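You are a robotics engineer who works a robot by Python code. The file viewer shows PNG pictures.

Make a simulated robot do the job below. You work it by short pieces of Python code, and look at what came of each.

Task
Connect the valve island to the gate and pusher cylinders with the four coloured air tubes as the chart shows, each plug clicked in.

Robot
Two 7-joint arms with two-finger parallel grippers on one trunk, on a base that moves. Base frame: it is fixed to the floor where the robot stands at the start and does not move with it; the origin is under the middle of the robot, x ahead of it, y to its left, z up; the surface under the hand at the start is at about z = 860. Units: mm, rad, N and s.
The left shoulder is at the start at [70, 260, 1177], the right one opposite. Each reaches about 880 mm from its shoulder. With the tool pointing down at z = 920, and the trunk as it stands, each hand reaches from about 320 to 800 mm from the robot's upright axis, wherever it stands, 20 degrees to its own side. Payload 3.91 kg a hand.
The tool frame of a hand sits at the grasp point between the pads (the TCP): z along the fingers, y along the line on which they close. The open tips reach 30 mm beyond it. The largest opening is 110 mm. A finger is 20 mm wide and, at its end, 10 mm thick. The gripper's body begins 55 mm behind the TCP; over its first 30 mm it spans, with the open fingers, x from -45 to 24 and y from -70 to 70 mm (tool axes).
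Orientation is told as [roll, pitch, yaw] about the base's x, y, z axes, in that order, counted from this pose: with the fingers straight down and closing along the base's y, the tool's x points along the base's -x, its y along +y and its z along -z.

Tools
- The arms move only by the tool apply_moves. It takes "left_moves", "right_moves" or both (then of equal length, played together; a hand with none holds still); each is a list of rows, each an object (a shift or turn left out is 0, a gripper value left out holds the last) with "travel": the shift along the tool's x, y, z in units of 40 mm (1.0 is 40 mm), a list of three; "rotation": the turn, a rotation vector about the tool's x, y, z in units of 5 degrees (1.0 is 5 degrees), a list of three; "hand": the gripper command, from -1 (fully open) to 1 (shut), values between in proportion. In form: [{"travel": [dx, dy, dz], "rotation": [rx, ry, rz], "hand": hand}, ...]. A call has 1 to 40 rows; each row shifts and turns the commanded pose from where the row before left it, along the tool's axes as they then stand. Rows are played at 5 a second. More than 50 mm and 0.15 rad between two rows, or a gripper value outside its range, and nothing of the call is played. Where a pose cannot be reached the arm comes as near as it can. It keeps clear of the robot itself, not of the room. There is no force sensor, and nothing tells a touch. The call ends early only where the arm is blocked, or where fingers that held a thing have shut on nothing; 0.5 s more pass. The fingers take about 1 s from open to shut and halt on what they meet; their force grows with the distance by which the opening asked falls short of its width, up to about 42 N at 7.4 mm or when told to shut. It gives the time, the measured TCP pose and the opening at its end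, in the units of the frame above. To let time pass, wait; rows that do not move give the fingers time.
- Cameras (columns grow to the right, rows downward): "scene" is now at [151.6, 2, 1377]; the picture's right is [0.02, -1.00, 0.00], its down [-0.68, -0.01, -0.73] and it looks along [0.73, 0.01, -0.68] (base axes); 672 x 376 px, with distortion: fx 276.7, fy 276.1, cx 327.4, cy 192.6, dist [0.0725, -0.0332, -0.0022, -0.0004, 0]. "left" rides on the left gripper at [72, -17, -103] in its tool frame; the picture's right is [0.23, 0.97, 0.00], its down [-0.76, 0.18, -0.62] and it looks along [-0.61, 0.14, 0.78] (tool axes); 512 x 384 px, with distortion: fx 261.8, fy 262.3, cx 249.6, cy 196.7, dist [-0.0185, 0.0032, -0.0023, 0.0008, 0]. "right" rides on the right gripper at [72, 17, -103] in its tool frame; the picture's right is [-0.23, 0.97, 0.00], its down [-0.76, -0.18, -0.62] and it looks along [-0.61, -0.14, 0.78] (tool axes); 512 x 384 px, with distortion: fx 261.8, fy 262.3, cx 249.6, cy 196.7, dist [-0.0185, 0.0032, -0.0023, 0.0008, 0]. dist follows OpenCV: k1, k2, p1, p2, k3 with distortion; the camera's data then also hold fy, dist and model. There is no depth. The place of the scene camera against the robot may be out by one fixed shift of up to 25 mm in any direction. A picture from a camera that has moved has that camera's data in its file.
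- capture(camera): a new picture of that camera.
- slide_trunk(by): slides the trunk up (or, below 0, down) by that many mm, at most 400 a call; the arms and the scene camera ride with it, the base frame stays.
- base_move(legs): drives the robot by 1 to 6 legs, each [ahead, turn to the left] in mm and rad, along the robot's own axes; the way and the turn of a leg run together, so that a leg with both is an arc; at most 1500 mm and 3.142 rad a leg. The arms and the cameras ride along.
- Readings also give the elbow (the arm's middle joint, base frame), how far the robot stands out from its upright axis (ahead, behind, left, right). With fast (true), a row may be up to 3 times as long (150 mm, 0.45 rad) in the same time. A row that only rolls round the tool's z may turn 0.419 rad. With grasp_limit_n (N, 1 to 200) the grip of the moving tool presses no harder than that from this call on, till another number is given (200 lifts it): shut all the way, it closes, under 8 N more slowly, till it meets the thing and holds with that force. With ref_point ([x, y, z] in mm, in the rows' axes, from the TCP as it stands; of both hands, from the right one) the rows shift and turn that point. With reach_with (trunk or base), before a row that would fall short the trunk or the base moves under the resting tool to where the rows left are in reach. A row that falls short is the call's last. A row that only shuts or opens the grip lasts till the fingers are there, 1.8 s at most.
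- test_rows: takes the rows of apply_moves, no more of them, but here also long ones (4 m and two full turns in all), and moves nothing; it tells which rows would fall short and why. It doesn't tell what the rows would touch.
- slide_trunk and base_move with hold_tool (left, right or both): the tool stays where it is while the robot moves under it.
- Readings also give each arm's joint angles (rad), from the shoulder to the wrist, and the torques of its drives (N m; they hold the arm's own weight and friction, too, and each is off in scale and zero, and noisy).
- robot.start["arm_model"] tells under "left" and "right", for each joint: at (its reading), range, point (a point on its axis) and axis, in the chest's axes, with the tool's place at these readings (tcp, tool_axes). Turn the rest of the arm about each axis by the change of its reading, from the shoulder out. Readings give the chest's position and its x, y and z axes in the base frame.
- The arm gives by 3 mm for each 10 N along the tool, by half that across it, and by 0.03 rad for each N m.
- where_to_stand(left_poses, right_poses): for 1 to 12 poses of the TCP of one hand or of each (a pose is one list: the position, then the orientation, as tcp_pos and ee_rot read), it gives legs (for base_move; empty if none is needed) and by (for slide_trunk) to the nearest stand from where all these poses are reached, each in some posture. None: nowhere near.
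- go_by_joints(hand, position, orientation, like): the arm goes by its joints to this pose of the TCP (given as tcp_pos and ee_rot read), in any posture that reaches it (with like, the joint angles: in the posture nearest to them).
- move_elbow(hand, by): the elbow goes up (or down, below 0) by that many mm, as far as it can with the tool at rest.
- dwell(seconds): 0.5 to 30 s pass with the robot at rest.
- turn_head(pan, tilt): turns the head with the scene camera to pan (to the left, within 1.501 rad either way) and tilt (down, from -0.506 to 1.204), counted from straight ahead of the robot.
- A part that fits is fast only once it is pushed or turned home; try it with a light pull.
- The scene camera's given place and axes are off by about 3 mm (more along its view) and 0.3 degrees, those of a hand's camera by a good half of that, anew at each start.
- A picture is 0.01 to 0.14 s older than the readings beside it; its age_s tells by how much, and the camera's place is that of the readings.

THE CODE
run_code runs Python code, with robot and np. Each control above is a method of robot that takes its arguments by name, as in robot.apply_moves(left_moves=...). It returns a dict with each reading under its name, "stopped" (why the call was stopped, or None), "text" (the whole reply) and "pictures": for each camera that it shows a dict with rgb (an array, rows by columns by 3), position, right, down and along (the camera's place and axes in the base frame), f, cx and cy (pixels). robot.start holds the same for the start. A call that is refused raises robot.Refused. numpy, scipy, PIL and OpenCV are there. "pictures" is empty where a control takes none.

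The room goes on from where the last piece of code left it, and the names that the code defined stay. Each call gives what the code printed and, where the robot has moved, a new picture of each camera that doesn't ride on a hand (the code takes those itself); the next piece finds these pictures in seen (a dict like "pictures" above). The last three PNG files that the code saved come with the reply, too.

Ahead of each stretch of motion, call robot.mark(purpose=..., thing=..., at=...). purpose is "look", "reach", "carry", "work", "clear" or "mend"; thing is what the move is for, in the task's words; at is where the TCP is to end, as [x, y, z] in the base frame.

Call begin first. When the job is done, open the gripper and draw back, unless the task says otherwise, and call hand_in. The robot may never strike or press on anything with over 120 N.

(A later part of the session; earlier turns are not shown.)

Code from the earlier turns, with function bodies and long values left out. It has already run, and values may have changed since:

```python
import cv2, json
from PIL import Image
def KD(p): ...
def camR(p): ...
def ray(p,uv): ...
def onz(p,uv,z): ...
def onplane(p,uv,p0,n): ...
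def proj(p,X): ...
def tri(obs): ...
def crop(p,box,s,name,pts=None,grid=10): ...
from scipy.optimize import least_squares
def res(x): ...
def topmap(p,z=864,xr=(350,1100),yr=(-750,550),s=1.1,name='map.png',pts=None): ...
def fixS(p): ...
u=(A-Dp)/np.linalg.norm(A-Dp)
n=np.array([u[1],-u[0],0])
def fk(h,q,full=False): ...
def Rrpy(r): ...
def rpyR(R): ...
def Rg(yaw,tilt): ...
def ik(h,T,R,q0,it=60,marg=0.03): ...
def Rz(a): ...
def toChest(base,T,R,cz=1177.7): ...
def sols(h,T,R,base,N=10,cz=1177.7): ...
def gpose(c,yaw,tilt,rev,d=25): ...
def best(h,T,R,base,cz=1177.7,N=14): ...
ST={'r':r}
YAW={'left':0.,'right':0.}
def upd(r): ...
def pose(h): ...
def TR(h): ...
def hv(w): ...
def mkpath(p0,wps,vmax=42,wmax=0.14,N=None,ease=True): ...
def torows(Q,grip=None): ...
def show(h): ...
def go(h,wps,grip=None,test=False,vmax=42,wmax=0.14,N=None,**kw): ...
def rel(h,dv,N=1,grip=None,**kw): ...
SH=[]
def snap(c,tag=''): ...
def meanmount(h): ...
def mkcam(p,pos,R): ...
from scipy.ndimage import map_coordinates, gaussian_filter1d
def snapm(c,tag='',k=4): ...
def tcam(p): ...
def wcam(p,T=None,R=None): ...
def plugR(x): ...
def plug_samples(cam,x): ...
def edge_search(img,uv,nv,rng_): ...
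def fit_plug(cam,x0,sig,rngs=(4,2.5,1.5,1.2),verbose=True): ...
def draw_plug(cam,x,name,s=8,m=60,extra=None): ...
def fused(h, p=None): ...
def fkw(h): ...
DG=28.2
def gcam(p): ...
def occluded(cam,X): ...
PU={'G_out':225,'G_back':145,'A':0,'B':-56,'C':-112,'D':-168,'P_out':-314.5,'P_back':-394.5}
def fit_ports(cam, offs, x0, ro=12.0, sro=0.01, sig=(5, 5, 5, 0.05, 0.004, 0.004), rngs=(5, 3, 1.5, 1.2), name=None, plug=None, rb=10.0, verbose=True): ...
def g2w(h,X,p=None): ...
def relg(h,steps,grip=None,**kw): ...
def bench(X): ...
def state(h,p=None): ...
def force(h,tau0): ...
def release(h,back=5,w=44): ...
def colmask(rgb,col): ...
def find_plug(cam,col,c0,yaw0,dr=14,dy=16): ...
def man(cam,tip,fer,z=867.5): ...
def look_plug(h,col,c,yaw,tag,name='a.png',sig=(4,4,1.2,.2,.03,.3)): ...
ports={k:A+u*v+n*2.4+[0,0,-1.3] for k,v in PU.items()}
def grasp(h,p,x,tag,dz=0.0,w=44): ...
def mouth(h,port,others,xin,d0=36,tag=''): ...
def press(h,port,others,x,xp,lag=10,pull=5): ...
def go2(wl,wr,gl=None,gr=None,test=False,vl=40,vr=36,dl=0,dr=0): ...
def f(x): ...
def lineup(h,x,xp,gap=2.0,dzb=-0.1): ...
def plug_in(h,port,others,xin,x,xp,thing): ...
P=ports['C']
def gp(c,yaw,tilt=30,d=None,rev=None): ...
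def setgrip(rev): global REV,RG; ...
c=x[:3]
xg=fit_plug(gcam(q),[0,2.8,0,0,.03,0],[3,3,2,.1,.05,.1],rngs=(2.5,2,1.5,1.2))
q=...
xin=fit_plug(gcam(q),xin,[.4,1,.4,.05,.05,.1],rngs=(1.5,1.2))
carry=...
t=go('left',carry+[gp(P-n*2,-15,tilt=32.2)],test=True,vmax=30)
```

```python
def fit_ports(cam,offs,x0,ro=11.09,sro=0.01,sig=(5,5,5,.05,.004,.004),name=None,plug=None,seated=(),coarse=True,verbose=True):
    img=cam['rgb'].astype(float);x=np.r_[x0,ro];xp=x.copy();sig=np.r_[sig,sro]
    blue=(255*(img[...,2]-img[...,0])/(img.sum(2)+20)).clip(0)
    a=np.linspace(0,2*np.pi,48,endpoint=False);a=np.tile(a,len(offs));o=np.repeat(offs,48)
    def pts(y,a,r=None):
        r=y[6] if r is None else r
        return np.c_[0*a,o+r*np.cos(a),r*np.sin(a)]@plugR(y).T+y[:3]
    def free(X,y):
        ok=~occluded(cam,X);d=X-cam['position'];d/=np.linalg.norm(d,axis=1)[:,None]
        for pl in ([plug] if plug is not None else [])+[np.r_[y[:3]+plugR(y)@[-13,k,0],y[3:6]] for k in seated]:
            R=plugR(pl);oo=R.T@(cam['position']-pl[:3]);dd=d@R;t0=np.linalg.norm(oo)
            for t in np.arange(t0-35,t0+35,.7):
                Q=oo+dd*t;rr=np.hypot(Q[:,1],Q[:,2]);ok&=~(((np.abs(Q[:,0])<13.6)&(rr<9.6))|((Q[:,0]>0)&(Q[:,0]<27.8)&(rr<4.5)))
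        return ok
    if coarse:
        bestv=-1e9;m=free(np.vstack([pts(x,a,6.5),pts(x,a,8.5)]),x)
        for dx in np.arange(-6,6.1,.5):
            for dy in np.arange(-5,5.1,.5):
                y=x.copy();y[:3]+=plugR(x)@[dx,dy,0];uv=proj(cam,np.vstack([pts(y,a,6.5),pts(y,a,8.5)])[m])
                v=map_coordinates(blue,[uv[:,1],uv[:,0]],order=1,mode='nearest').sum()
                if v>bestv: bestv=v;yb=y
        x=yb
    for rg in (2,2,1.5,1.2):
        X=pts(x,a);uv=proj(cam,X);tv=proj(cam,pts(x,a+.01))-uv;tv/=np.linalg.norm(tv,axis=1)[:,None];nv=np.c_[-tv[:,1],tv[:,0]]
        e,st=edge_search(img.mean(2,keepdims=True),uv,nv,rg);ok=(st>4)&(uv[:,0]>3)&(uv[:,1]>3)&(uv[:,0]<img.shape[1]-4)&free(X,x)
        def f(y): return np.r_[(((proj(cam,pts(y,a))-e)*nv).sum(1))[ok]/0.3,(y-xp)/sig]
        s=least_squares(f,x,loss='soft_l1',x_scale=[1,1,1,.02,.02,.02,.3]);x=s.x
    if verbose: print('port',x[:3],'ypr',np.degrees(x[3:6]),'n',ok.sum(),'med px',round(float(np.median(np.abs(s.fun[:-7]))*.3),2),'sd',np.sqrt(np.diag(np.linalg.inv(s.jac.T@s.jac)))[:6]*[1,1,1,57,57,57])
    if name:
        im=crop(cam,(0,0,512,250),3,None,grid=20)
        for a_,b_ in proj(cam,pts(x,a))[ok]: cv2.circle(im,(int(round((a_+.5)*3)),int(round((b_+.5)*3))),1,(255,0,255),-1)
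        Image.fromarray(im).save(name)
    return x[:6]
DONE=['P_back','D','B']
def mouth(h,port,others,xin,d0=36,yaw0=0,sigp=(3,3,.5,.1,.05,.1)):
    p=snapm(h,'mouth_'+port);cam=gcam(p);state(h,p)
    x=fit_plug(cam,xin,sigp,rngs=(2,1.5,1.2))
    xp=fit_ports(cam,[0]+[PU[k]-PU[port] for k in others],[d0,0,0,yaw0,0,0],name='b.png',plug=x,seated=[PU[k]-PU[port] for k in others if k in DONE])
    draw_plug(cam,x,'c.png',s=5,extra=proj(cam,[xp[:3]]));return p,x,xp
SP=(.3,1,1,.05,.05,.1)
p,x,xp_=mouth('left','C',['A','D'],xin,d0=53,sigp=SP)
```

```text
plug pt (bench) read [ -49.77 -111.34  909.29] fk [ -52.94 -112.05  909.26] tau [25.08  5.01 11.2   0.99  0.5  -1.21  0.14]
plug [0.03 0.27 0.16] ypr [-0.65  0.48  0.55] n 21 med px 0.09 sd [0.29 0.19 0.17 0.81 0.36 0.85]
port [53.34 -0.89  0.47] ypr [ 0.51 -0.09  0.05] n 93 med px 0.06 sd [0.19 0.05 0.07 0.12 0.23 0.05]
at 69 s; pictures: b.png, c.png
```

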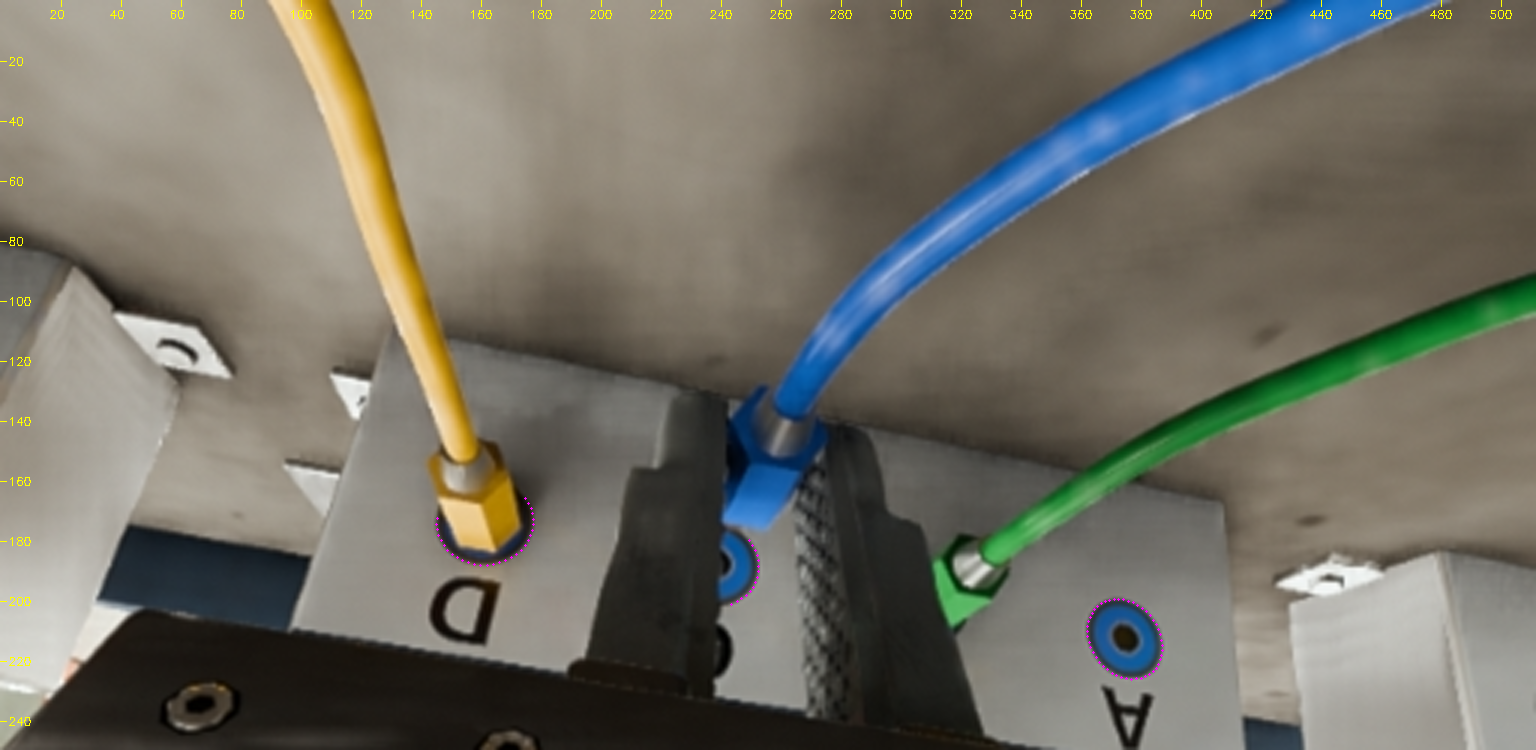

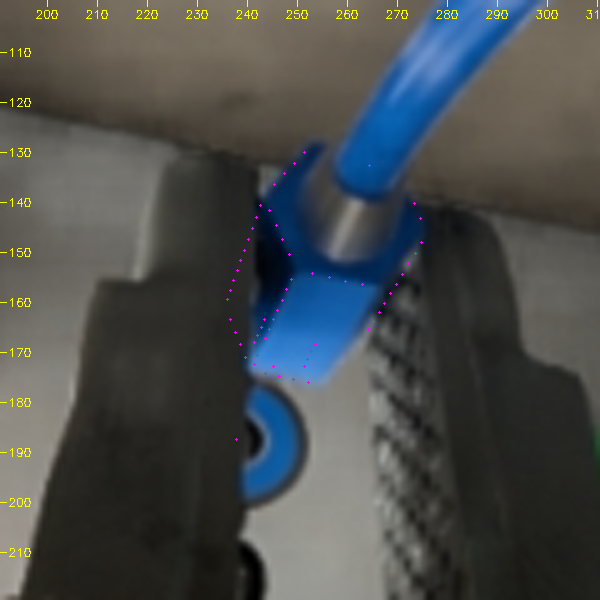

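```python
def press(h,port,others,x,xp,lag=10,pull=4.5):
    tau0=np.array(ST['r'][h+'_joint torques']);offs=[0]+[PU[k]-PU[port] for k in others];seated=[PU[k]-PU[port] for k in others if k in DONE]
    T0,R_=fused(h);b0=bench(T0+R_[:,2]*DG)[0]
    need=xp[0]-x[0]-12.9;D_=need+lag;w=np.array([.08,.14,.19,.19,.17,.13,.10])
    st=[np.array([D_*k,need*k*xp[3],-0.9*k*(i>1)]) for i,k in enumerate(w)];st[0]+=[0,xp[1]-x[1],(xp[2]-x[2]-.3)*.6]
    relg(h,st);F1=force(h,tau0);print('F push',F1)
    p=snapm(h,'home_'+port);state(h,p);T1,R_=fused(h,p);moved=bench(T1+R_[:,2]*DG)[0]-b0;print('needed',round(need,1),'moved',round(moved,1))
    kw=dict(plug=x,seated=seated,sig=(3,3,1,.02,.004,.004),coarse=False)
    x1=fit_ports(gcam(p),offs,[x[0]+13,x[1],x[2],xp[3],-.013,0],**kw);i1=crop(p,(205,100,295,200),8,None)
    if moved<need-3 or ST['r']['stopped']:
        Image.fromarray(i1).save('a.png');return False
    k=(lag+pull)/15;relg(h,[[-6*k,0,.4],[-5*k,0,.3],[-2.5*k,0,.1],[-1.5*k,0,0]]);F2=force(h,tau0);print('F pull',F2)
    p=snapm(h,'pull_'+port);state(h,p)
    x2=fit_ports(gcam(p),offs,[x[0]+13.3,x[1],x[2],xp[3],.009,0],name='d.png',**kw);print('gap under pull',round(x2[0]-x[0]-13,2))
    Image.fromarray(np.hstack([i1,crop(p,(205,100,295,200),8,None)])).save('a.png')
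    return x2[0]-x[0]-13<0.7
robot.mark(purpose='work',thing='blue air tube plug into island C',at=list(gp(P-n*13,-15)[:3]))
d=np.array([23.5,-0.9,0.4]);relg('left',[d*.4,d*.4,d*.2])
p,x,xp_=mouth('left','C',['A','D'],xin,d0=29.5,sigp=SP)
x=np.array([0.1,0.05,0,0,0,0]);e=xp_[:3]-x[:3];print(e)
if abs(e[1])<1.3 and abs(e[2])<1.2 and 27<e[0]<33: print(press('left','C',['A','D'],x,xp_))
```

```text
t=69.8 left pos [ 792.5 -151.2  932.8] rpy [  0.17 -32.14 -14.95] w 15.3 q [ 1.67 -0.32 -1.77  1.22 -1.22 -0.37  2.84] stopped None
  plug pt (bench) read [ -26.11 -112.92  909.33] fk [ -28.96 -112.78  909.49] tau [25.75  4.44  9.99  1.04  0.46 -0.96  0.17]
plug [0.05 0.15 0.34] ypr [-0.92 -0.07  0.12] n 23 med px 0.11 sd [0.29 0.17 0.19 0.69 0.43 0.8 ]
port [29.63  0.08  0.85] ypr [ 0.05 -0.05  0.03] n 91 med px 0.06 sd [0.17 0.05 0.07 0.11 0.21 0.05]
[29.53  0.03  0.85]
t=71.8 left pos [ 809.1 -155.4  933.2] rpy [  0.29 -31.4  -15.13] w 15.3 q [ 1.64 -0.35 -1.74  1.07 -1.21 -0.35  2.71] stopped None
F push [21.32 -2.12  7.81]
  plug pt (bench) read [  -8.33 -112.57  909.62] fk [  -8.39 -114.31  909.08] tau [33.77  6.79 11.82 -4.35  3.5  -5.47  0.03]
needed 16.6 moved 17.8
port [11.23 -0.22  0.53] ypr [-0.05 -0.79 -0.11] n 81 med px 0.05 sd [0.2  0.08 0.08 0.13 0.2  0.06]
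t=73.0 left pos [ 808.7 -154.3  932.7] rpy [  0.06 -33.06 -14.78] w 15.3 q [ 1.64 -0.33 -1.73  1.14 -1.22 -0.41  2.75] stopped None
F pull [-11.11  -2.26   1.12]
  plug pt (bench) read [  -9.12 -111.66  909.32] fk [ -13.41 -113.24  910.97] tau [23.89  2.4  11.39  4.72  0.23  1.2   0.23]
port [11.98 -0.16  0.76] ypr [-0.23  0.51  0.05] n 83 med px 0.06 sd [0.2  0.08 0.08 0.14 0.2  0.06]
gap under pull -1.12
True
at 73 s; pictures: scene, c.png, d.png, a.png
```

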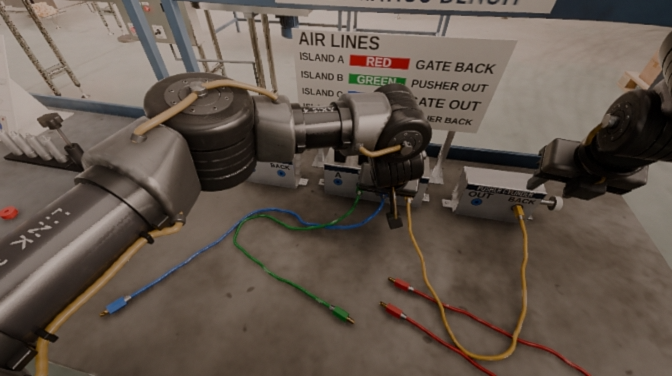

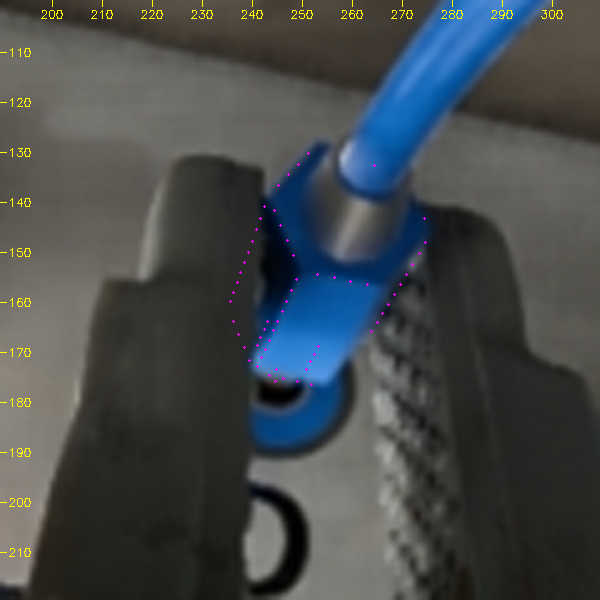

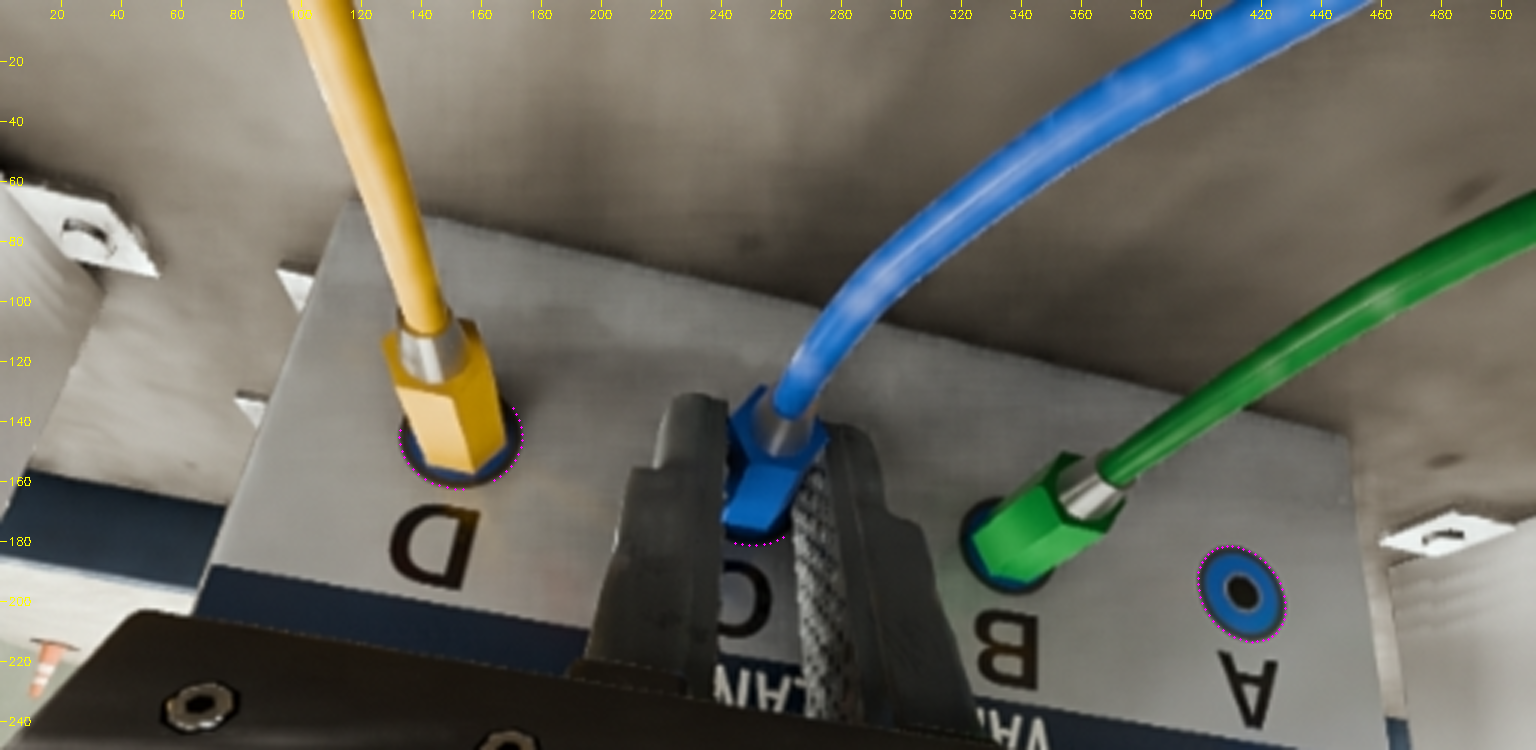

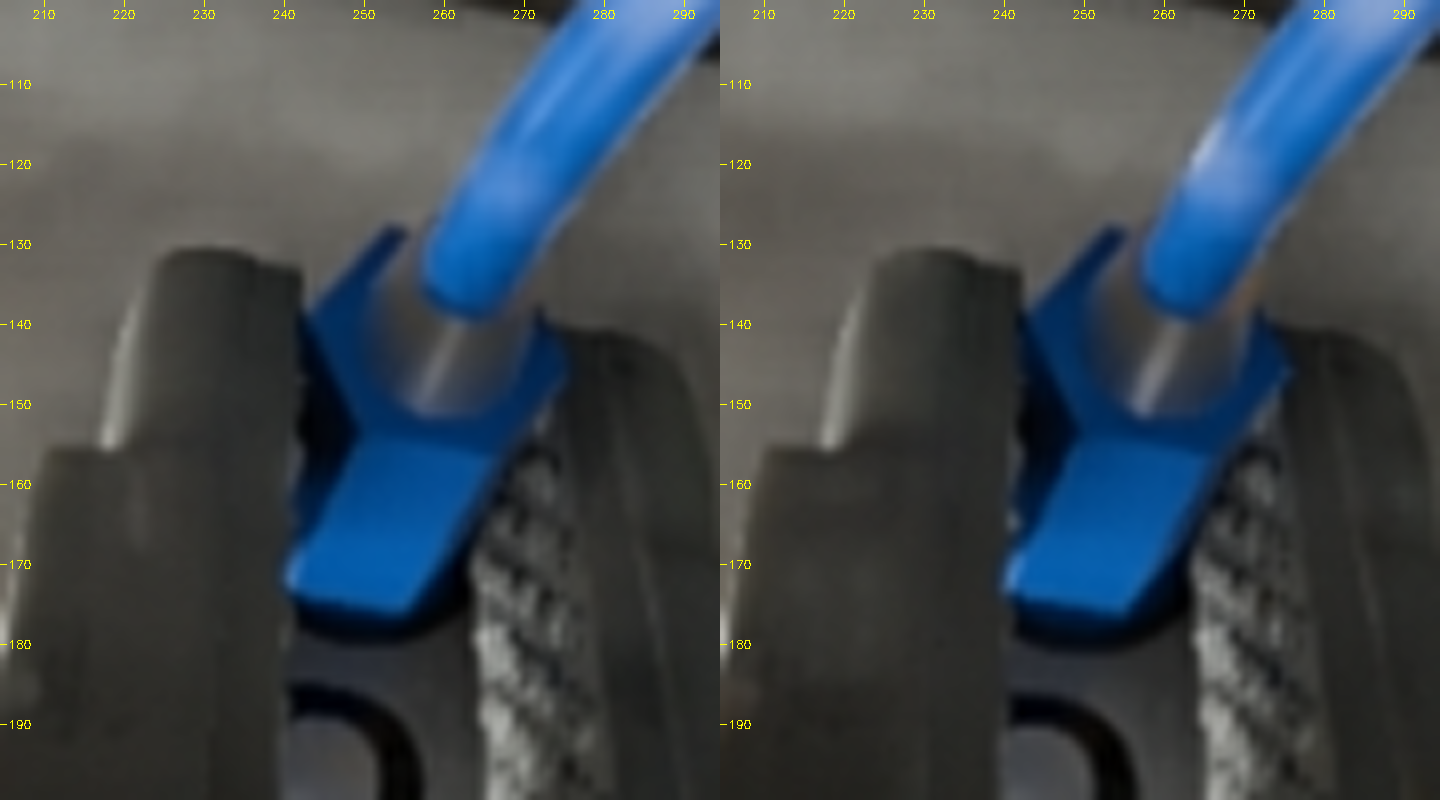

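```python
robot.mark(purpose='clear',thing='blue air tube plug in island C',at=list(pose('left')[:3]))
release('left',back=4.5);DONE.append('C')
def depth_check(h,port,others,x0,plugs_):
    q=snapm(h,'rel_'+port);cam=gcam(q);offs=[PU[k]-PU[port] for k in [port]+others]
    x2=fit_ports(cam,offs,x0,seated=[PU[k]-PU[port] for k in [port]+others if k in DONE],sig=(3,3,1,.02,.004,.004),coarse=False,name='b.png')
    for k in plugs_:
        xy=fit_plug(cam,np.r_[x2[:3]+plugR(x2)@[-13,PU[k]-PU[port],0],x2[3:]],[3,.3,.1,.02,.01,.1],rngs=(2,1.5,1.2),verbose=False);print(k,plugR(x2).T@(xy[:3]-x2[:3]))
depth_check('left','C',['A','B','D'],[11.8,0,.7,0,0,0],['C','D'])
s9=snap('scene');crop(s9,(85,280,160,330),12,'a.png',grid=5)
PC=ports['C'];P=ports['G_out'];c=np.array([601,365,867.5]);yaw=127-360
wps=[gp(PC-n*30+[0,0,45],-15,rev=False),gp([735,60,990],-30,tilt=5,rev=False),gp(c+[0,0,48],yaw,rev=True)]
carry=[gp(c+[8,0,45],yaw-7,rev=True),gp([715,340,945],75-360,rev=True),gp([795,250,935],20-360,rev=True),gp(P-n*75+u*6+[0,0,6],-370,rev=True),gp(P-n*36,-375,rev=True)]
t=go('left',wps+[gp(c,yaw,rev=True)]+carry+[gp(P-n*2,-375,rev=True)],test=True)
```

```text
t=73.9 left pos [ 806.2 -156.3  934.7] rpy [ -0.17 -32.37 -15.3 ] w 44.4 q [ 1.64 -0.33 -1.73  1.13 -1.22 -0.39  2.73] stopped None
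port [12.83  1.43 -1.06] ypr [ 0.34 -0.02  0.2 ] n 99 med px 0.05 sd [0.14 0.04 0.06 0.08 0.2  0.04]
C [-13.39   0.38  -0.08]
D [-13.39 -56.16  -0.06]
36 rows: every row is in reach
at 74 s; pictures: scene, b.png, a.png
```

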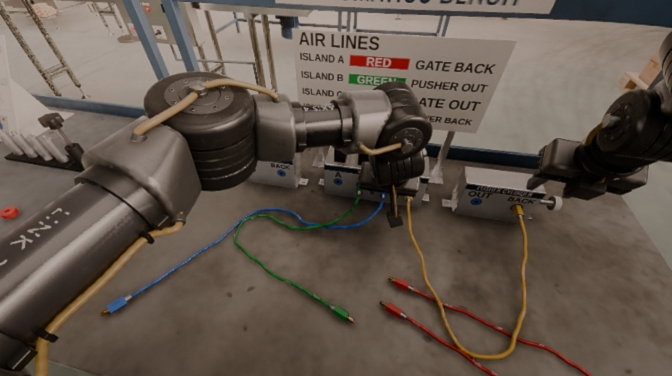

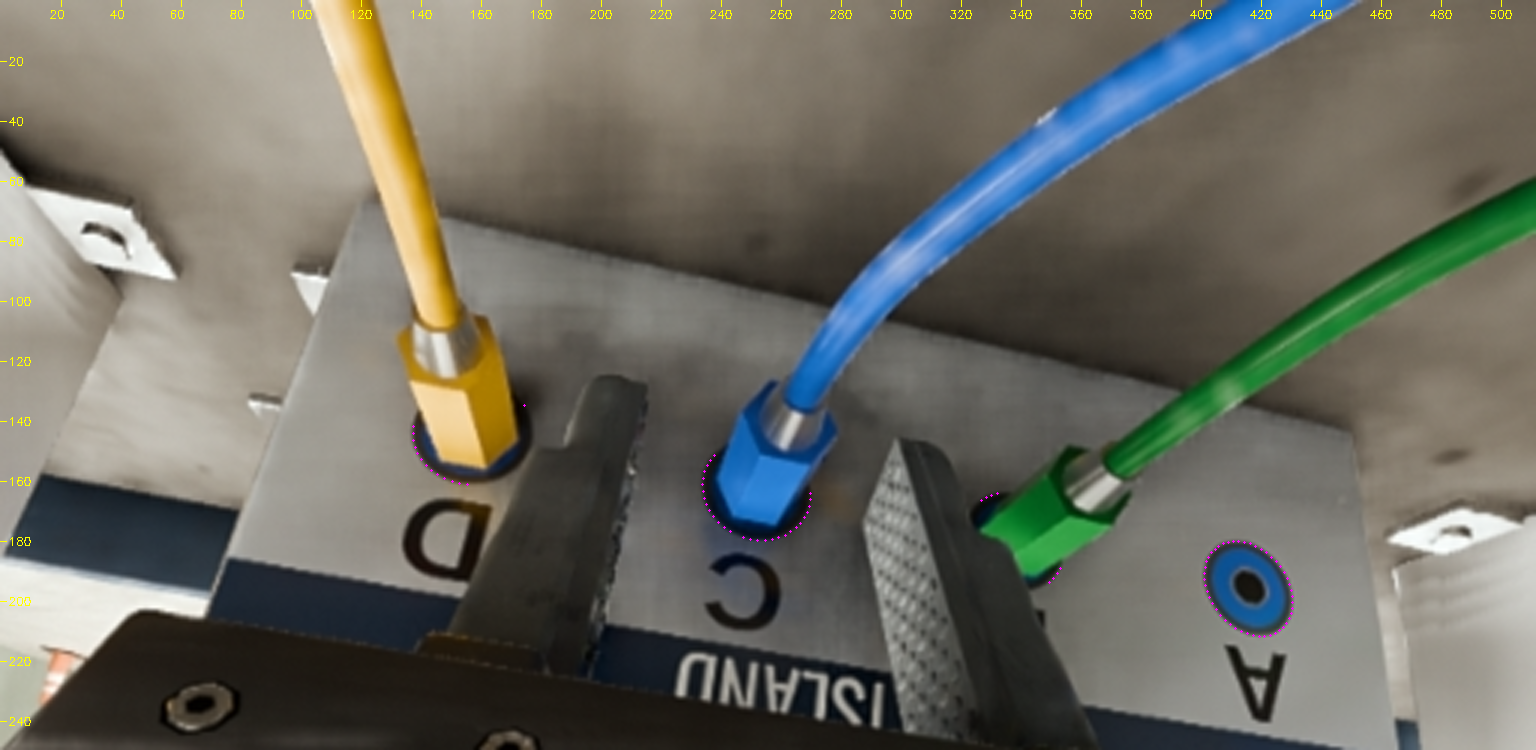

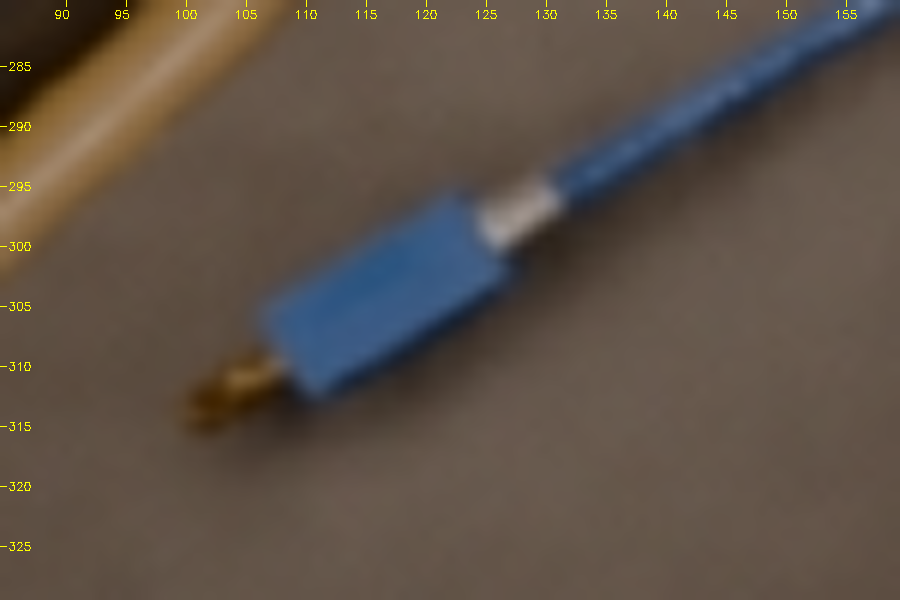

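```python
c,yw=man(s9,(99.8,314.3),(131,295.8));yaw=yw-360
setgrip(True)
wps=[gp(PC-n*30+[0,0,45],-15,rev=False),gp([735,60,990],-30,tilt=5,rev=False),gp(c+[0,0,48],yaw)]
robot.mark(purpose='reach',thing='blue air tube, second plug',at=list(gp(c,yaw)[:3]))
go('left',wps,grip=44,vmax=40)
p,x=look_plug('left','blue',c,yaw,'pre_bl')
```

```text
man [600.49 361.26 867.5 ] 129.2 49.1
t=77.8 left pos [607.2 350.6 942.5] rpy [  0.34  30.02 -50.31] w 44.4 q [ 2.04  0.49 -2.35  2.11 -1.36  0.38  2.07] stopped None
coarse 1.0 [601.49 357.76 867.5 ] -226.76497273944943
plug [601.54 357.95 868.01] ypr [-229.32    0.72   -0.5 ] n 69 med px 0.09 sd [0.08 0.09 0.57 0.29 1.06 0.69]
at 78 s; pictures: scene, a.png
```

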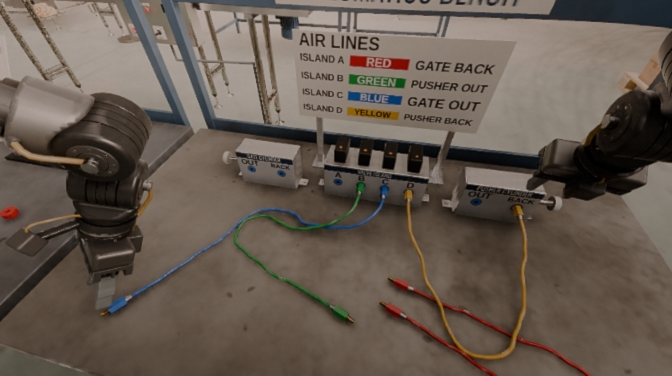

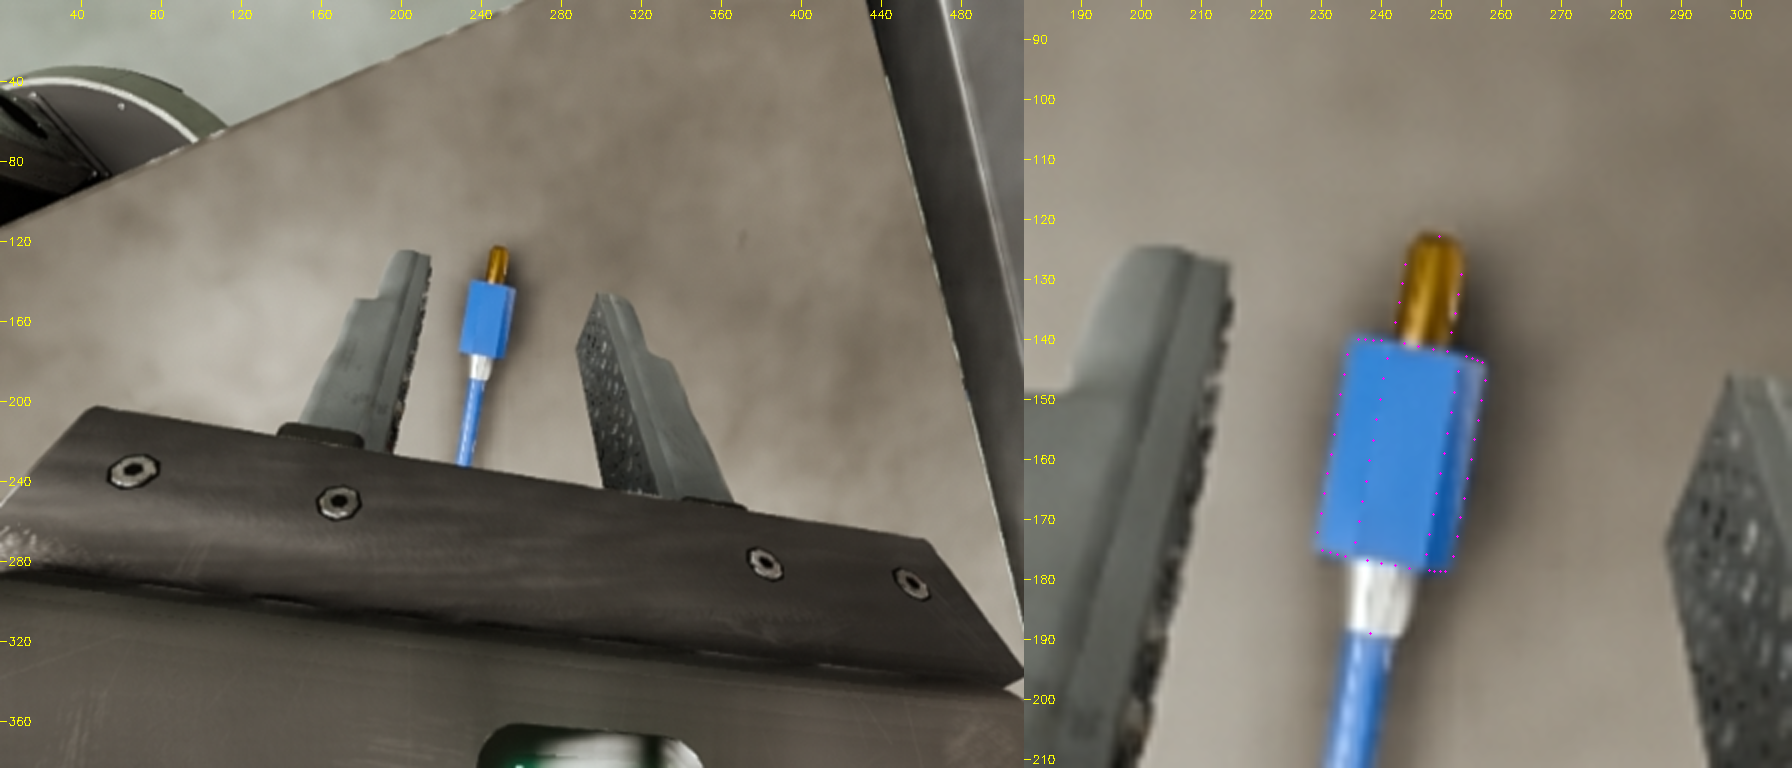

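```python
def grasp(h,p,x,col,tag,dz=0.0,w=44,via=None):
    e=rpyR(p['R']);e[2]+=2*np.pi*np.round((YAW[h]-e[2])/(2*np.pi))
    g=gp(x[:3]+[0,0,dz],np.degrees(x[3]));g[5]+=2*np.pi*np.round((YAW[h]-g[5])/(2*np.pi))
    Q=mkpath(np.r_[p['T'],e],[g+np.r_[v,0,0,0] for v in (via or [])]+[g],vmax=22);r=upd(robot.apply_moves(**{h+'_moves':torows(Q,w)}));YAW[h]=g[5];show(h)
    q=snapm(h,'at_'+tag);x0=find_plug(gcam(q),col,np.zeros(3),0,dr=5,dy=2);x0[5]=x[5];x0[3]=0
    xg=fit_plug(gcam(q),x0,[3,3,2,.1,.02,.1],rngs=(3,2,1.5,1.2));state(h,q)
    if r['stopped'] or not -2<xg[0]<2.5 or abs(xg[1])>3.5 or abs(xg[2])>2 or abs(xg[3])>.06:
        draw_plug(gcam(q),xg,'a.png');return None
    rel(h,[0,0,0],grip=0)
    q=snapm(h,'grip_'+tag);xi=fit_plug(gcam(q),[xg[0],0,xg[2],0,0,xg[5]],[3,3,.5,.1,.02,.2],rngs=(2,1.5,1.2));draw_plug(gcam(q),xi,'a.png',s=5)
    return xi
c=x[:3];yaw=np.degrees(x[3]);xin=grasp('left',p,x,'blue','bl',dz=-0.5)
if xin is not None and ST['r']['left_grip_width']>12:
    carry=[gp(c+[8,0,45],yaw-7),gp([715,335,945],75-360),gp([795,250,935],20-360),gp(P-n*75+u*6+[0,0,6],-370),gp(P-n*36,-374.5)]
    t=go('left',carry+[gp(P-n*2,-375)],test=True)
    if 'every row is in reach' in t['text']:
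        robot.mark(purpose='carry',thing='blue air tube plug to gate OUT',at=list(gp(P-n*13,-15)[:3]))
        go('left',carry,vmax=32,wmax=.135)
        p,x,xp_=mouth('left','G_out',['G_back'],xin)
```

```text
t=79.0 left pos [612.7 346.9 891.2] rpy [  0.11  30.48 -49.33] w 44.5 q [ 1.92  0.45 -2.39  2.04 -1.31  0.3   2.09] stopped None
coarse 1.0 [ 1.4 -0.4  0. ] 0.0
plug [ 1.31 -0.67  0.53] ypr [ 0.07  0.56 -0.05] n 72 med px 0.1 sd [0.07 0.06 0.33 0.21 0.73 0.41]
  plug pt (bench) read [-355.35  328.59  866.53] fk [-359.29  327.86  866.13] tau [23.57  2.01  7.37  1.2  -0.02 -0.62  0.27]
t=79.8 left pos [613.1 346.9 891.3] rpy [ -0.23  30.08 -49.45] w 15.1 q [ 1.92  0.46 -2.38  2.04 -1.31  0.3   2.09] stopped None
plug [1.84 0.14 0.8 ] ypr [-0.26 -0.17  0.11] n 48 med px 0.07 sd [0.08 0.11 0.37 0.29 0.77 0.81]
21 rows: every row is in reach
t=84.7 left pos [872.1 175.8 934.2] rpy [  -0.11   30.14 -194.59] w 15.1 q [ 1.88  0.41 -2.17  1.67 -0.79 -0.2  -0.59] stopped None
  plug pt (bench) read [-34.79 223.76 909.2 ] fk [-38.24 222.42 909.19] tau [27.52  3.99 10.54 -0.5   0.76 -0.87  0.11]
plug [ 1.63 -0.03  0.61] ypr [ 0.89  0.76 -1.74] n 43 med px 0.11 sd [0.09 0.11 0.38 0.31 1.01 0.81]
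port [38.92  1.49  0.67] ypr [-0.64  0.   -0.15] n 96 med px 0.08 sd [0.12 0.07 0.38 0.07 0.12 0.22]
at 85 s; pictures: scene, a.png, b.png, c.png
```

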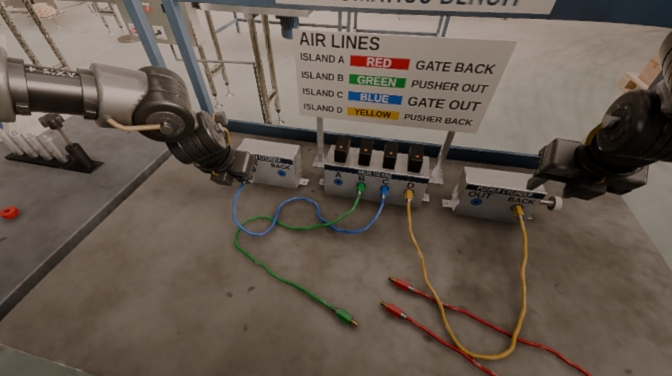

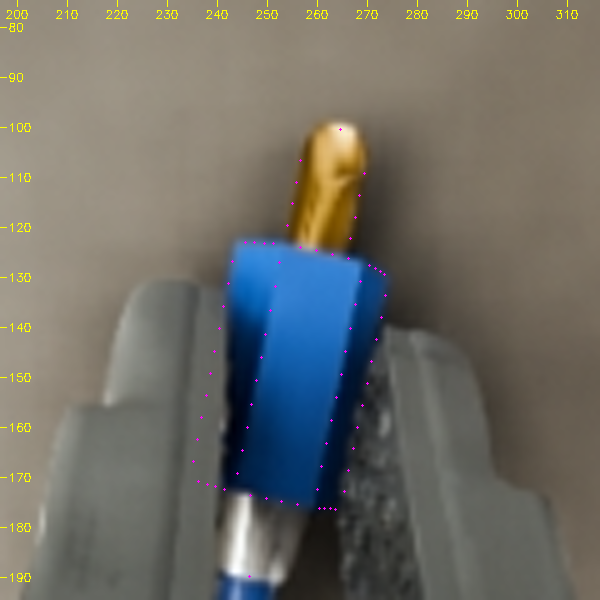

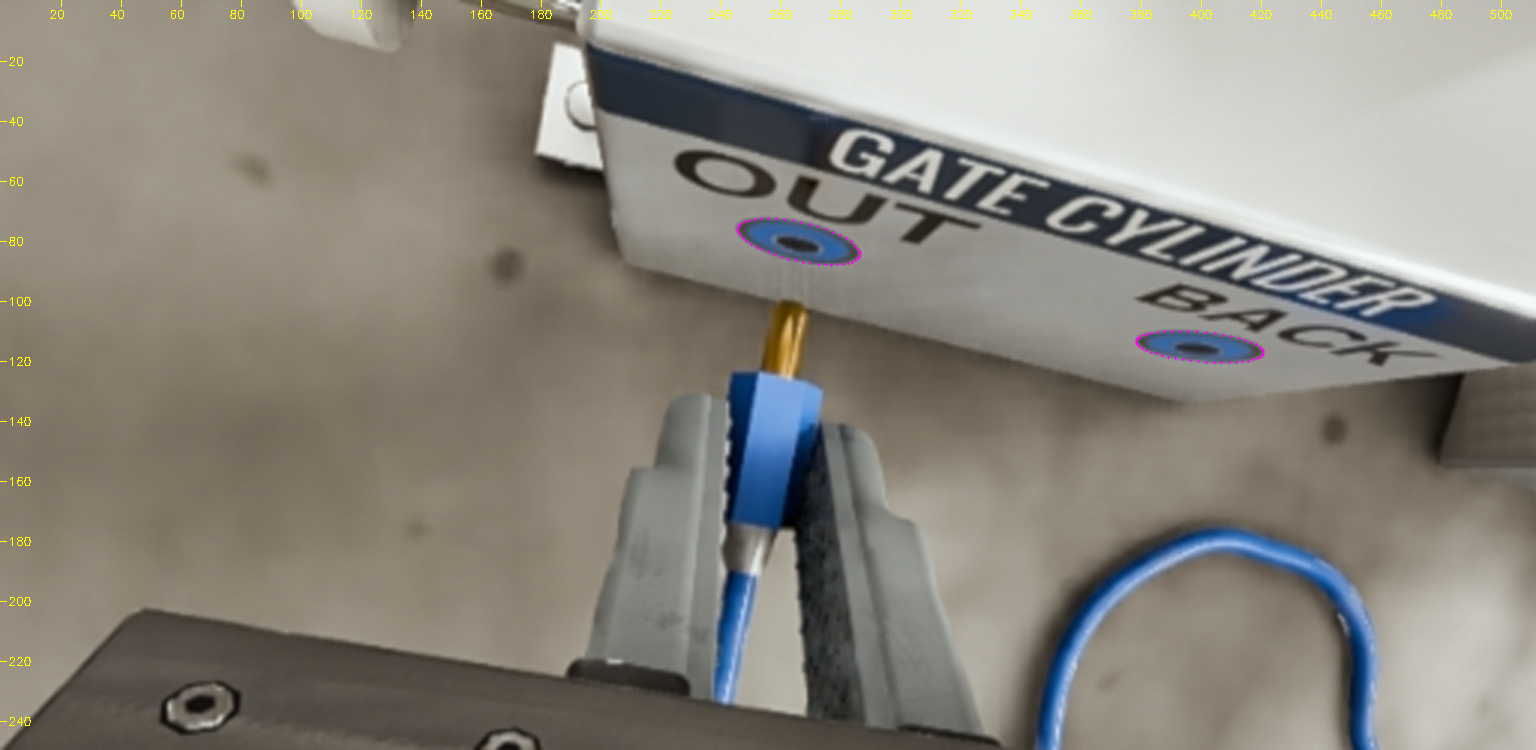

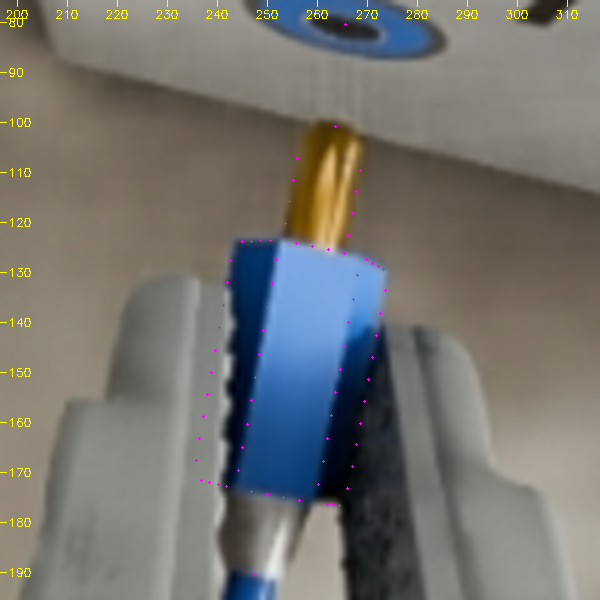

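```python
def plug_in(h,port,others,xin,x,xp,thing):
    robot.mark(purpose='work',thing=thing,at=list(gp(ports[port]-n*13,-15)[:3]))
    a=xp[3]-x[3];y0=x[3] if abs(a)>=.012 else xp[3]
    lineup(h,x,xp,gap=2.5);p,x,xp=mouth(h,port,others,x,d0=29+x[0],yaw0=y0)
    x=x.copy();x[1]+=20*x[3];e=xp[:3]-x[:3];print('error at mouth',e)
    if abs(e[1])<1.2 and abs(e[2])<1.3 and 26<e[0]<33:
        return press(h,port,others,x,xp),x,xp
    return None,x,xp
ok,x,xp_=plug_in('left','G_out',['G_back'],xin,x,xp_,'blue air tube plug into gate OUT');print(ok)
```

```text
t=85.4 left pos [877.3 177.5 932.5] rpy [  -0.06   30.19 -196.13] w 15.1 q [ 1.87  0.41 -2.17  1.64 -0.76 -0.18 -0.64] stopped None
  plug pt (bench) read [-29.12 226.6  908.35] fk [-31.84 225.65 908.77] tau [27.68  2.58 10.5  -0.19  0.85 -0.95  0.17]
plug [ 1.6  -0.08  0.51] ypr [ 0.88  0.62 -1.93] n 44 med px 0.09 sd [0.1  0.11 0.38 0.3  1.01 0.82]
port [32.63 -0.49  1.39] ypr [ 0.93  0.32 -0.3 ] n 93 med px 0.1 sd [0.13 0.09 0.5  0.08 0.15 0.29]
error at mouth [31.02 -0.71  0.88]
t=87.1 left pos [895.6 172.2 934.3] rpy [  -0.29   28.71 -196.31] w 15.1 q [ 1.85  0.35 -2.16  1.51 -0.78 -0.09 -0.68] stopped None
F push [22.49  3.91  3.46]
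  plug pt (bench) read [-10.96 224.83 908.99] fk [-10.07 223.34 907.76] tau [34.69  2.01 15.45 -6.97  3.7  -5.38  0.07]
needed 18.1 moved 18.2
port [14.31  0.25  1.96] ypr [ 1.02 -1.16  0.05] n 64 med px 0.22 sd [0.1  0.16 0.47 0.06 0.22 0.23]
t=88.1 left pos [895.3 171.1 932.5] rpy [  -0.11   30.19 -196.19] w 15.1 q [ 1.85  0.38 -2.16  1.56 -0.77 -0.15 -0.67] stopped None
F pull [-6.78 -2.32  3.2 ]
  plug pt (bench) read [-11.05 224.59 907.67] fk [-15.06 224.98 909.23] tau [27.52  2.16 11.26  2.25  0.61  0.07  0.21]
port [14.5   0.3   1.82] ypr [1.02 0.17 0.01] n 66 med px 0.15 sd [0.08 0.11 0.44 0.05 0.2  0.21]
gap under pull -0.1
True
at 88 s; pictures: scene, c.png, d.png, a.png
```

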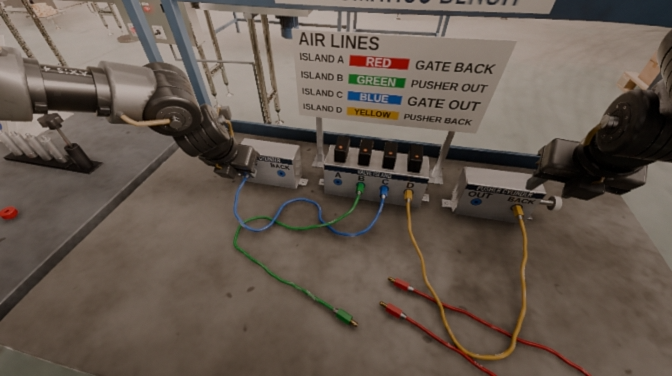

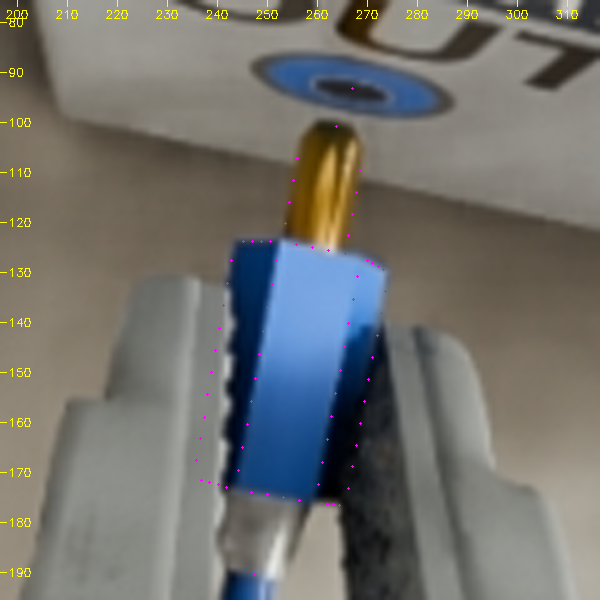

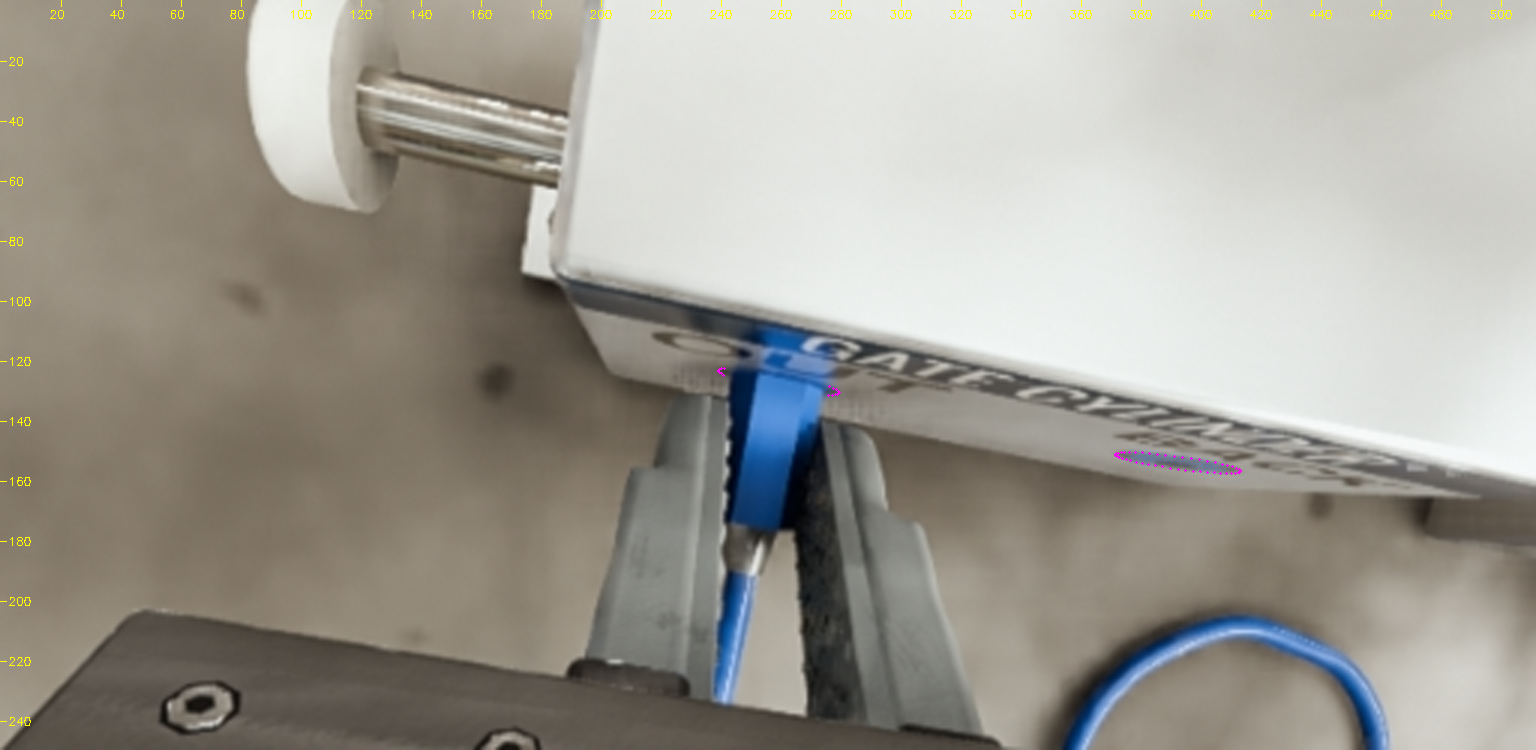

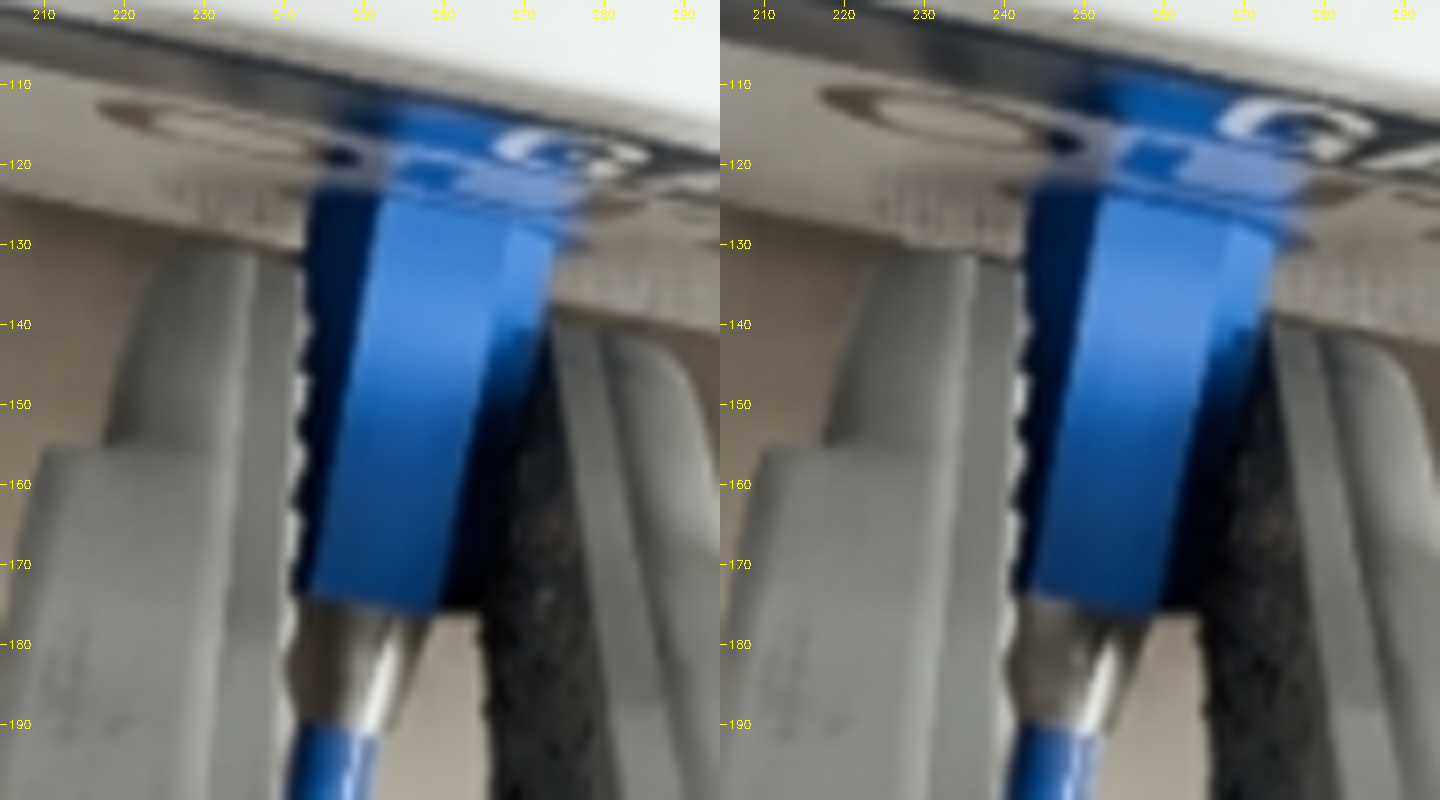

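```python
tau0=np.array([27.68,2.58,10.5,-0.19,0.85,-0.95,0.17])
relg('left',[[-2,0,0]]);print(force('left',tau0))
p=snapm('left','pull2');x2=fit_ports(gcam(p),[0,-80],[14.6,.3,1.5,.018,.008,0],plug=x,sig=(3,3,1,.02,.004,.004),coarse=False);print('gap',x2[0]-x[0]-13)
if x2[0]-x[0]-13<.7:
    robot.mark(purpose='clear',thing='blue air tube plug in gate OUT',at=list(pose('left')[:3]))
    release('left',back=5);DONE.append('G_out')
    depth_check('left','G_out',['G_back'],[14.6,.3,1.5,.018,0,0],['G_out'])
s10=snap('scene');topmap(s10,xr=(420,1000),yr=(-560,300),s=1.6,name='a.png');crop(s10,(320,265,430,340),10,'c.png',grid=5)
```

```text
t=88.7 left pos [895.1 171.1 932.2] rpy [  -0.17   30.54 -196.13] w 15.1 q [ 1.85  0.38 -2.16  1.57 -0.76 -0.15 -0.67] stopped None
[-9.51 -2.57  0.51]
port [14.55  0.29  2.04] ypr [1.   0.43 0.09] n 68 med px 0.15 sd [0.08 0.11 0.44 0.05 0.15 0.22]
gap -0.05688742254233503
t=89.6 left pos [895.2 171.2 932.1] rpy [  -0.17   30.02 -196.02] w 44.3 q [ 1.85  0.38 -2.16  1.55 -0.77 -0.14 -0.67] stopped None
port [14.7   0.11  2.06] ypr [ 0.84 -0.17 -0.  ] n 64 med px 0.14 sd [0.08 0.12 0.43 0.05 0.18 0.21]
G_out [-13.17   0.06  -0.63]
at 90 s; pictures: scene, b.png, a.png, c.png
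```

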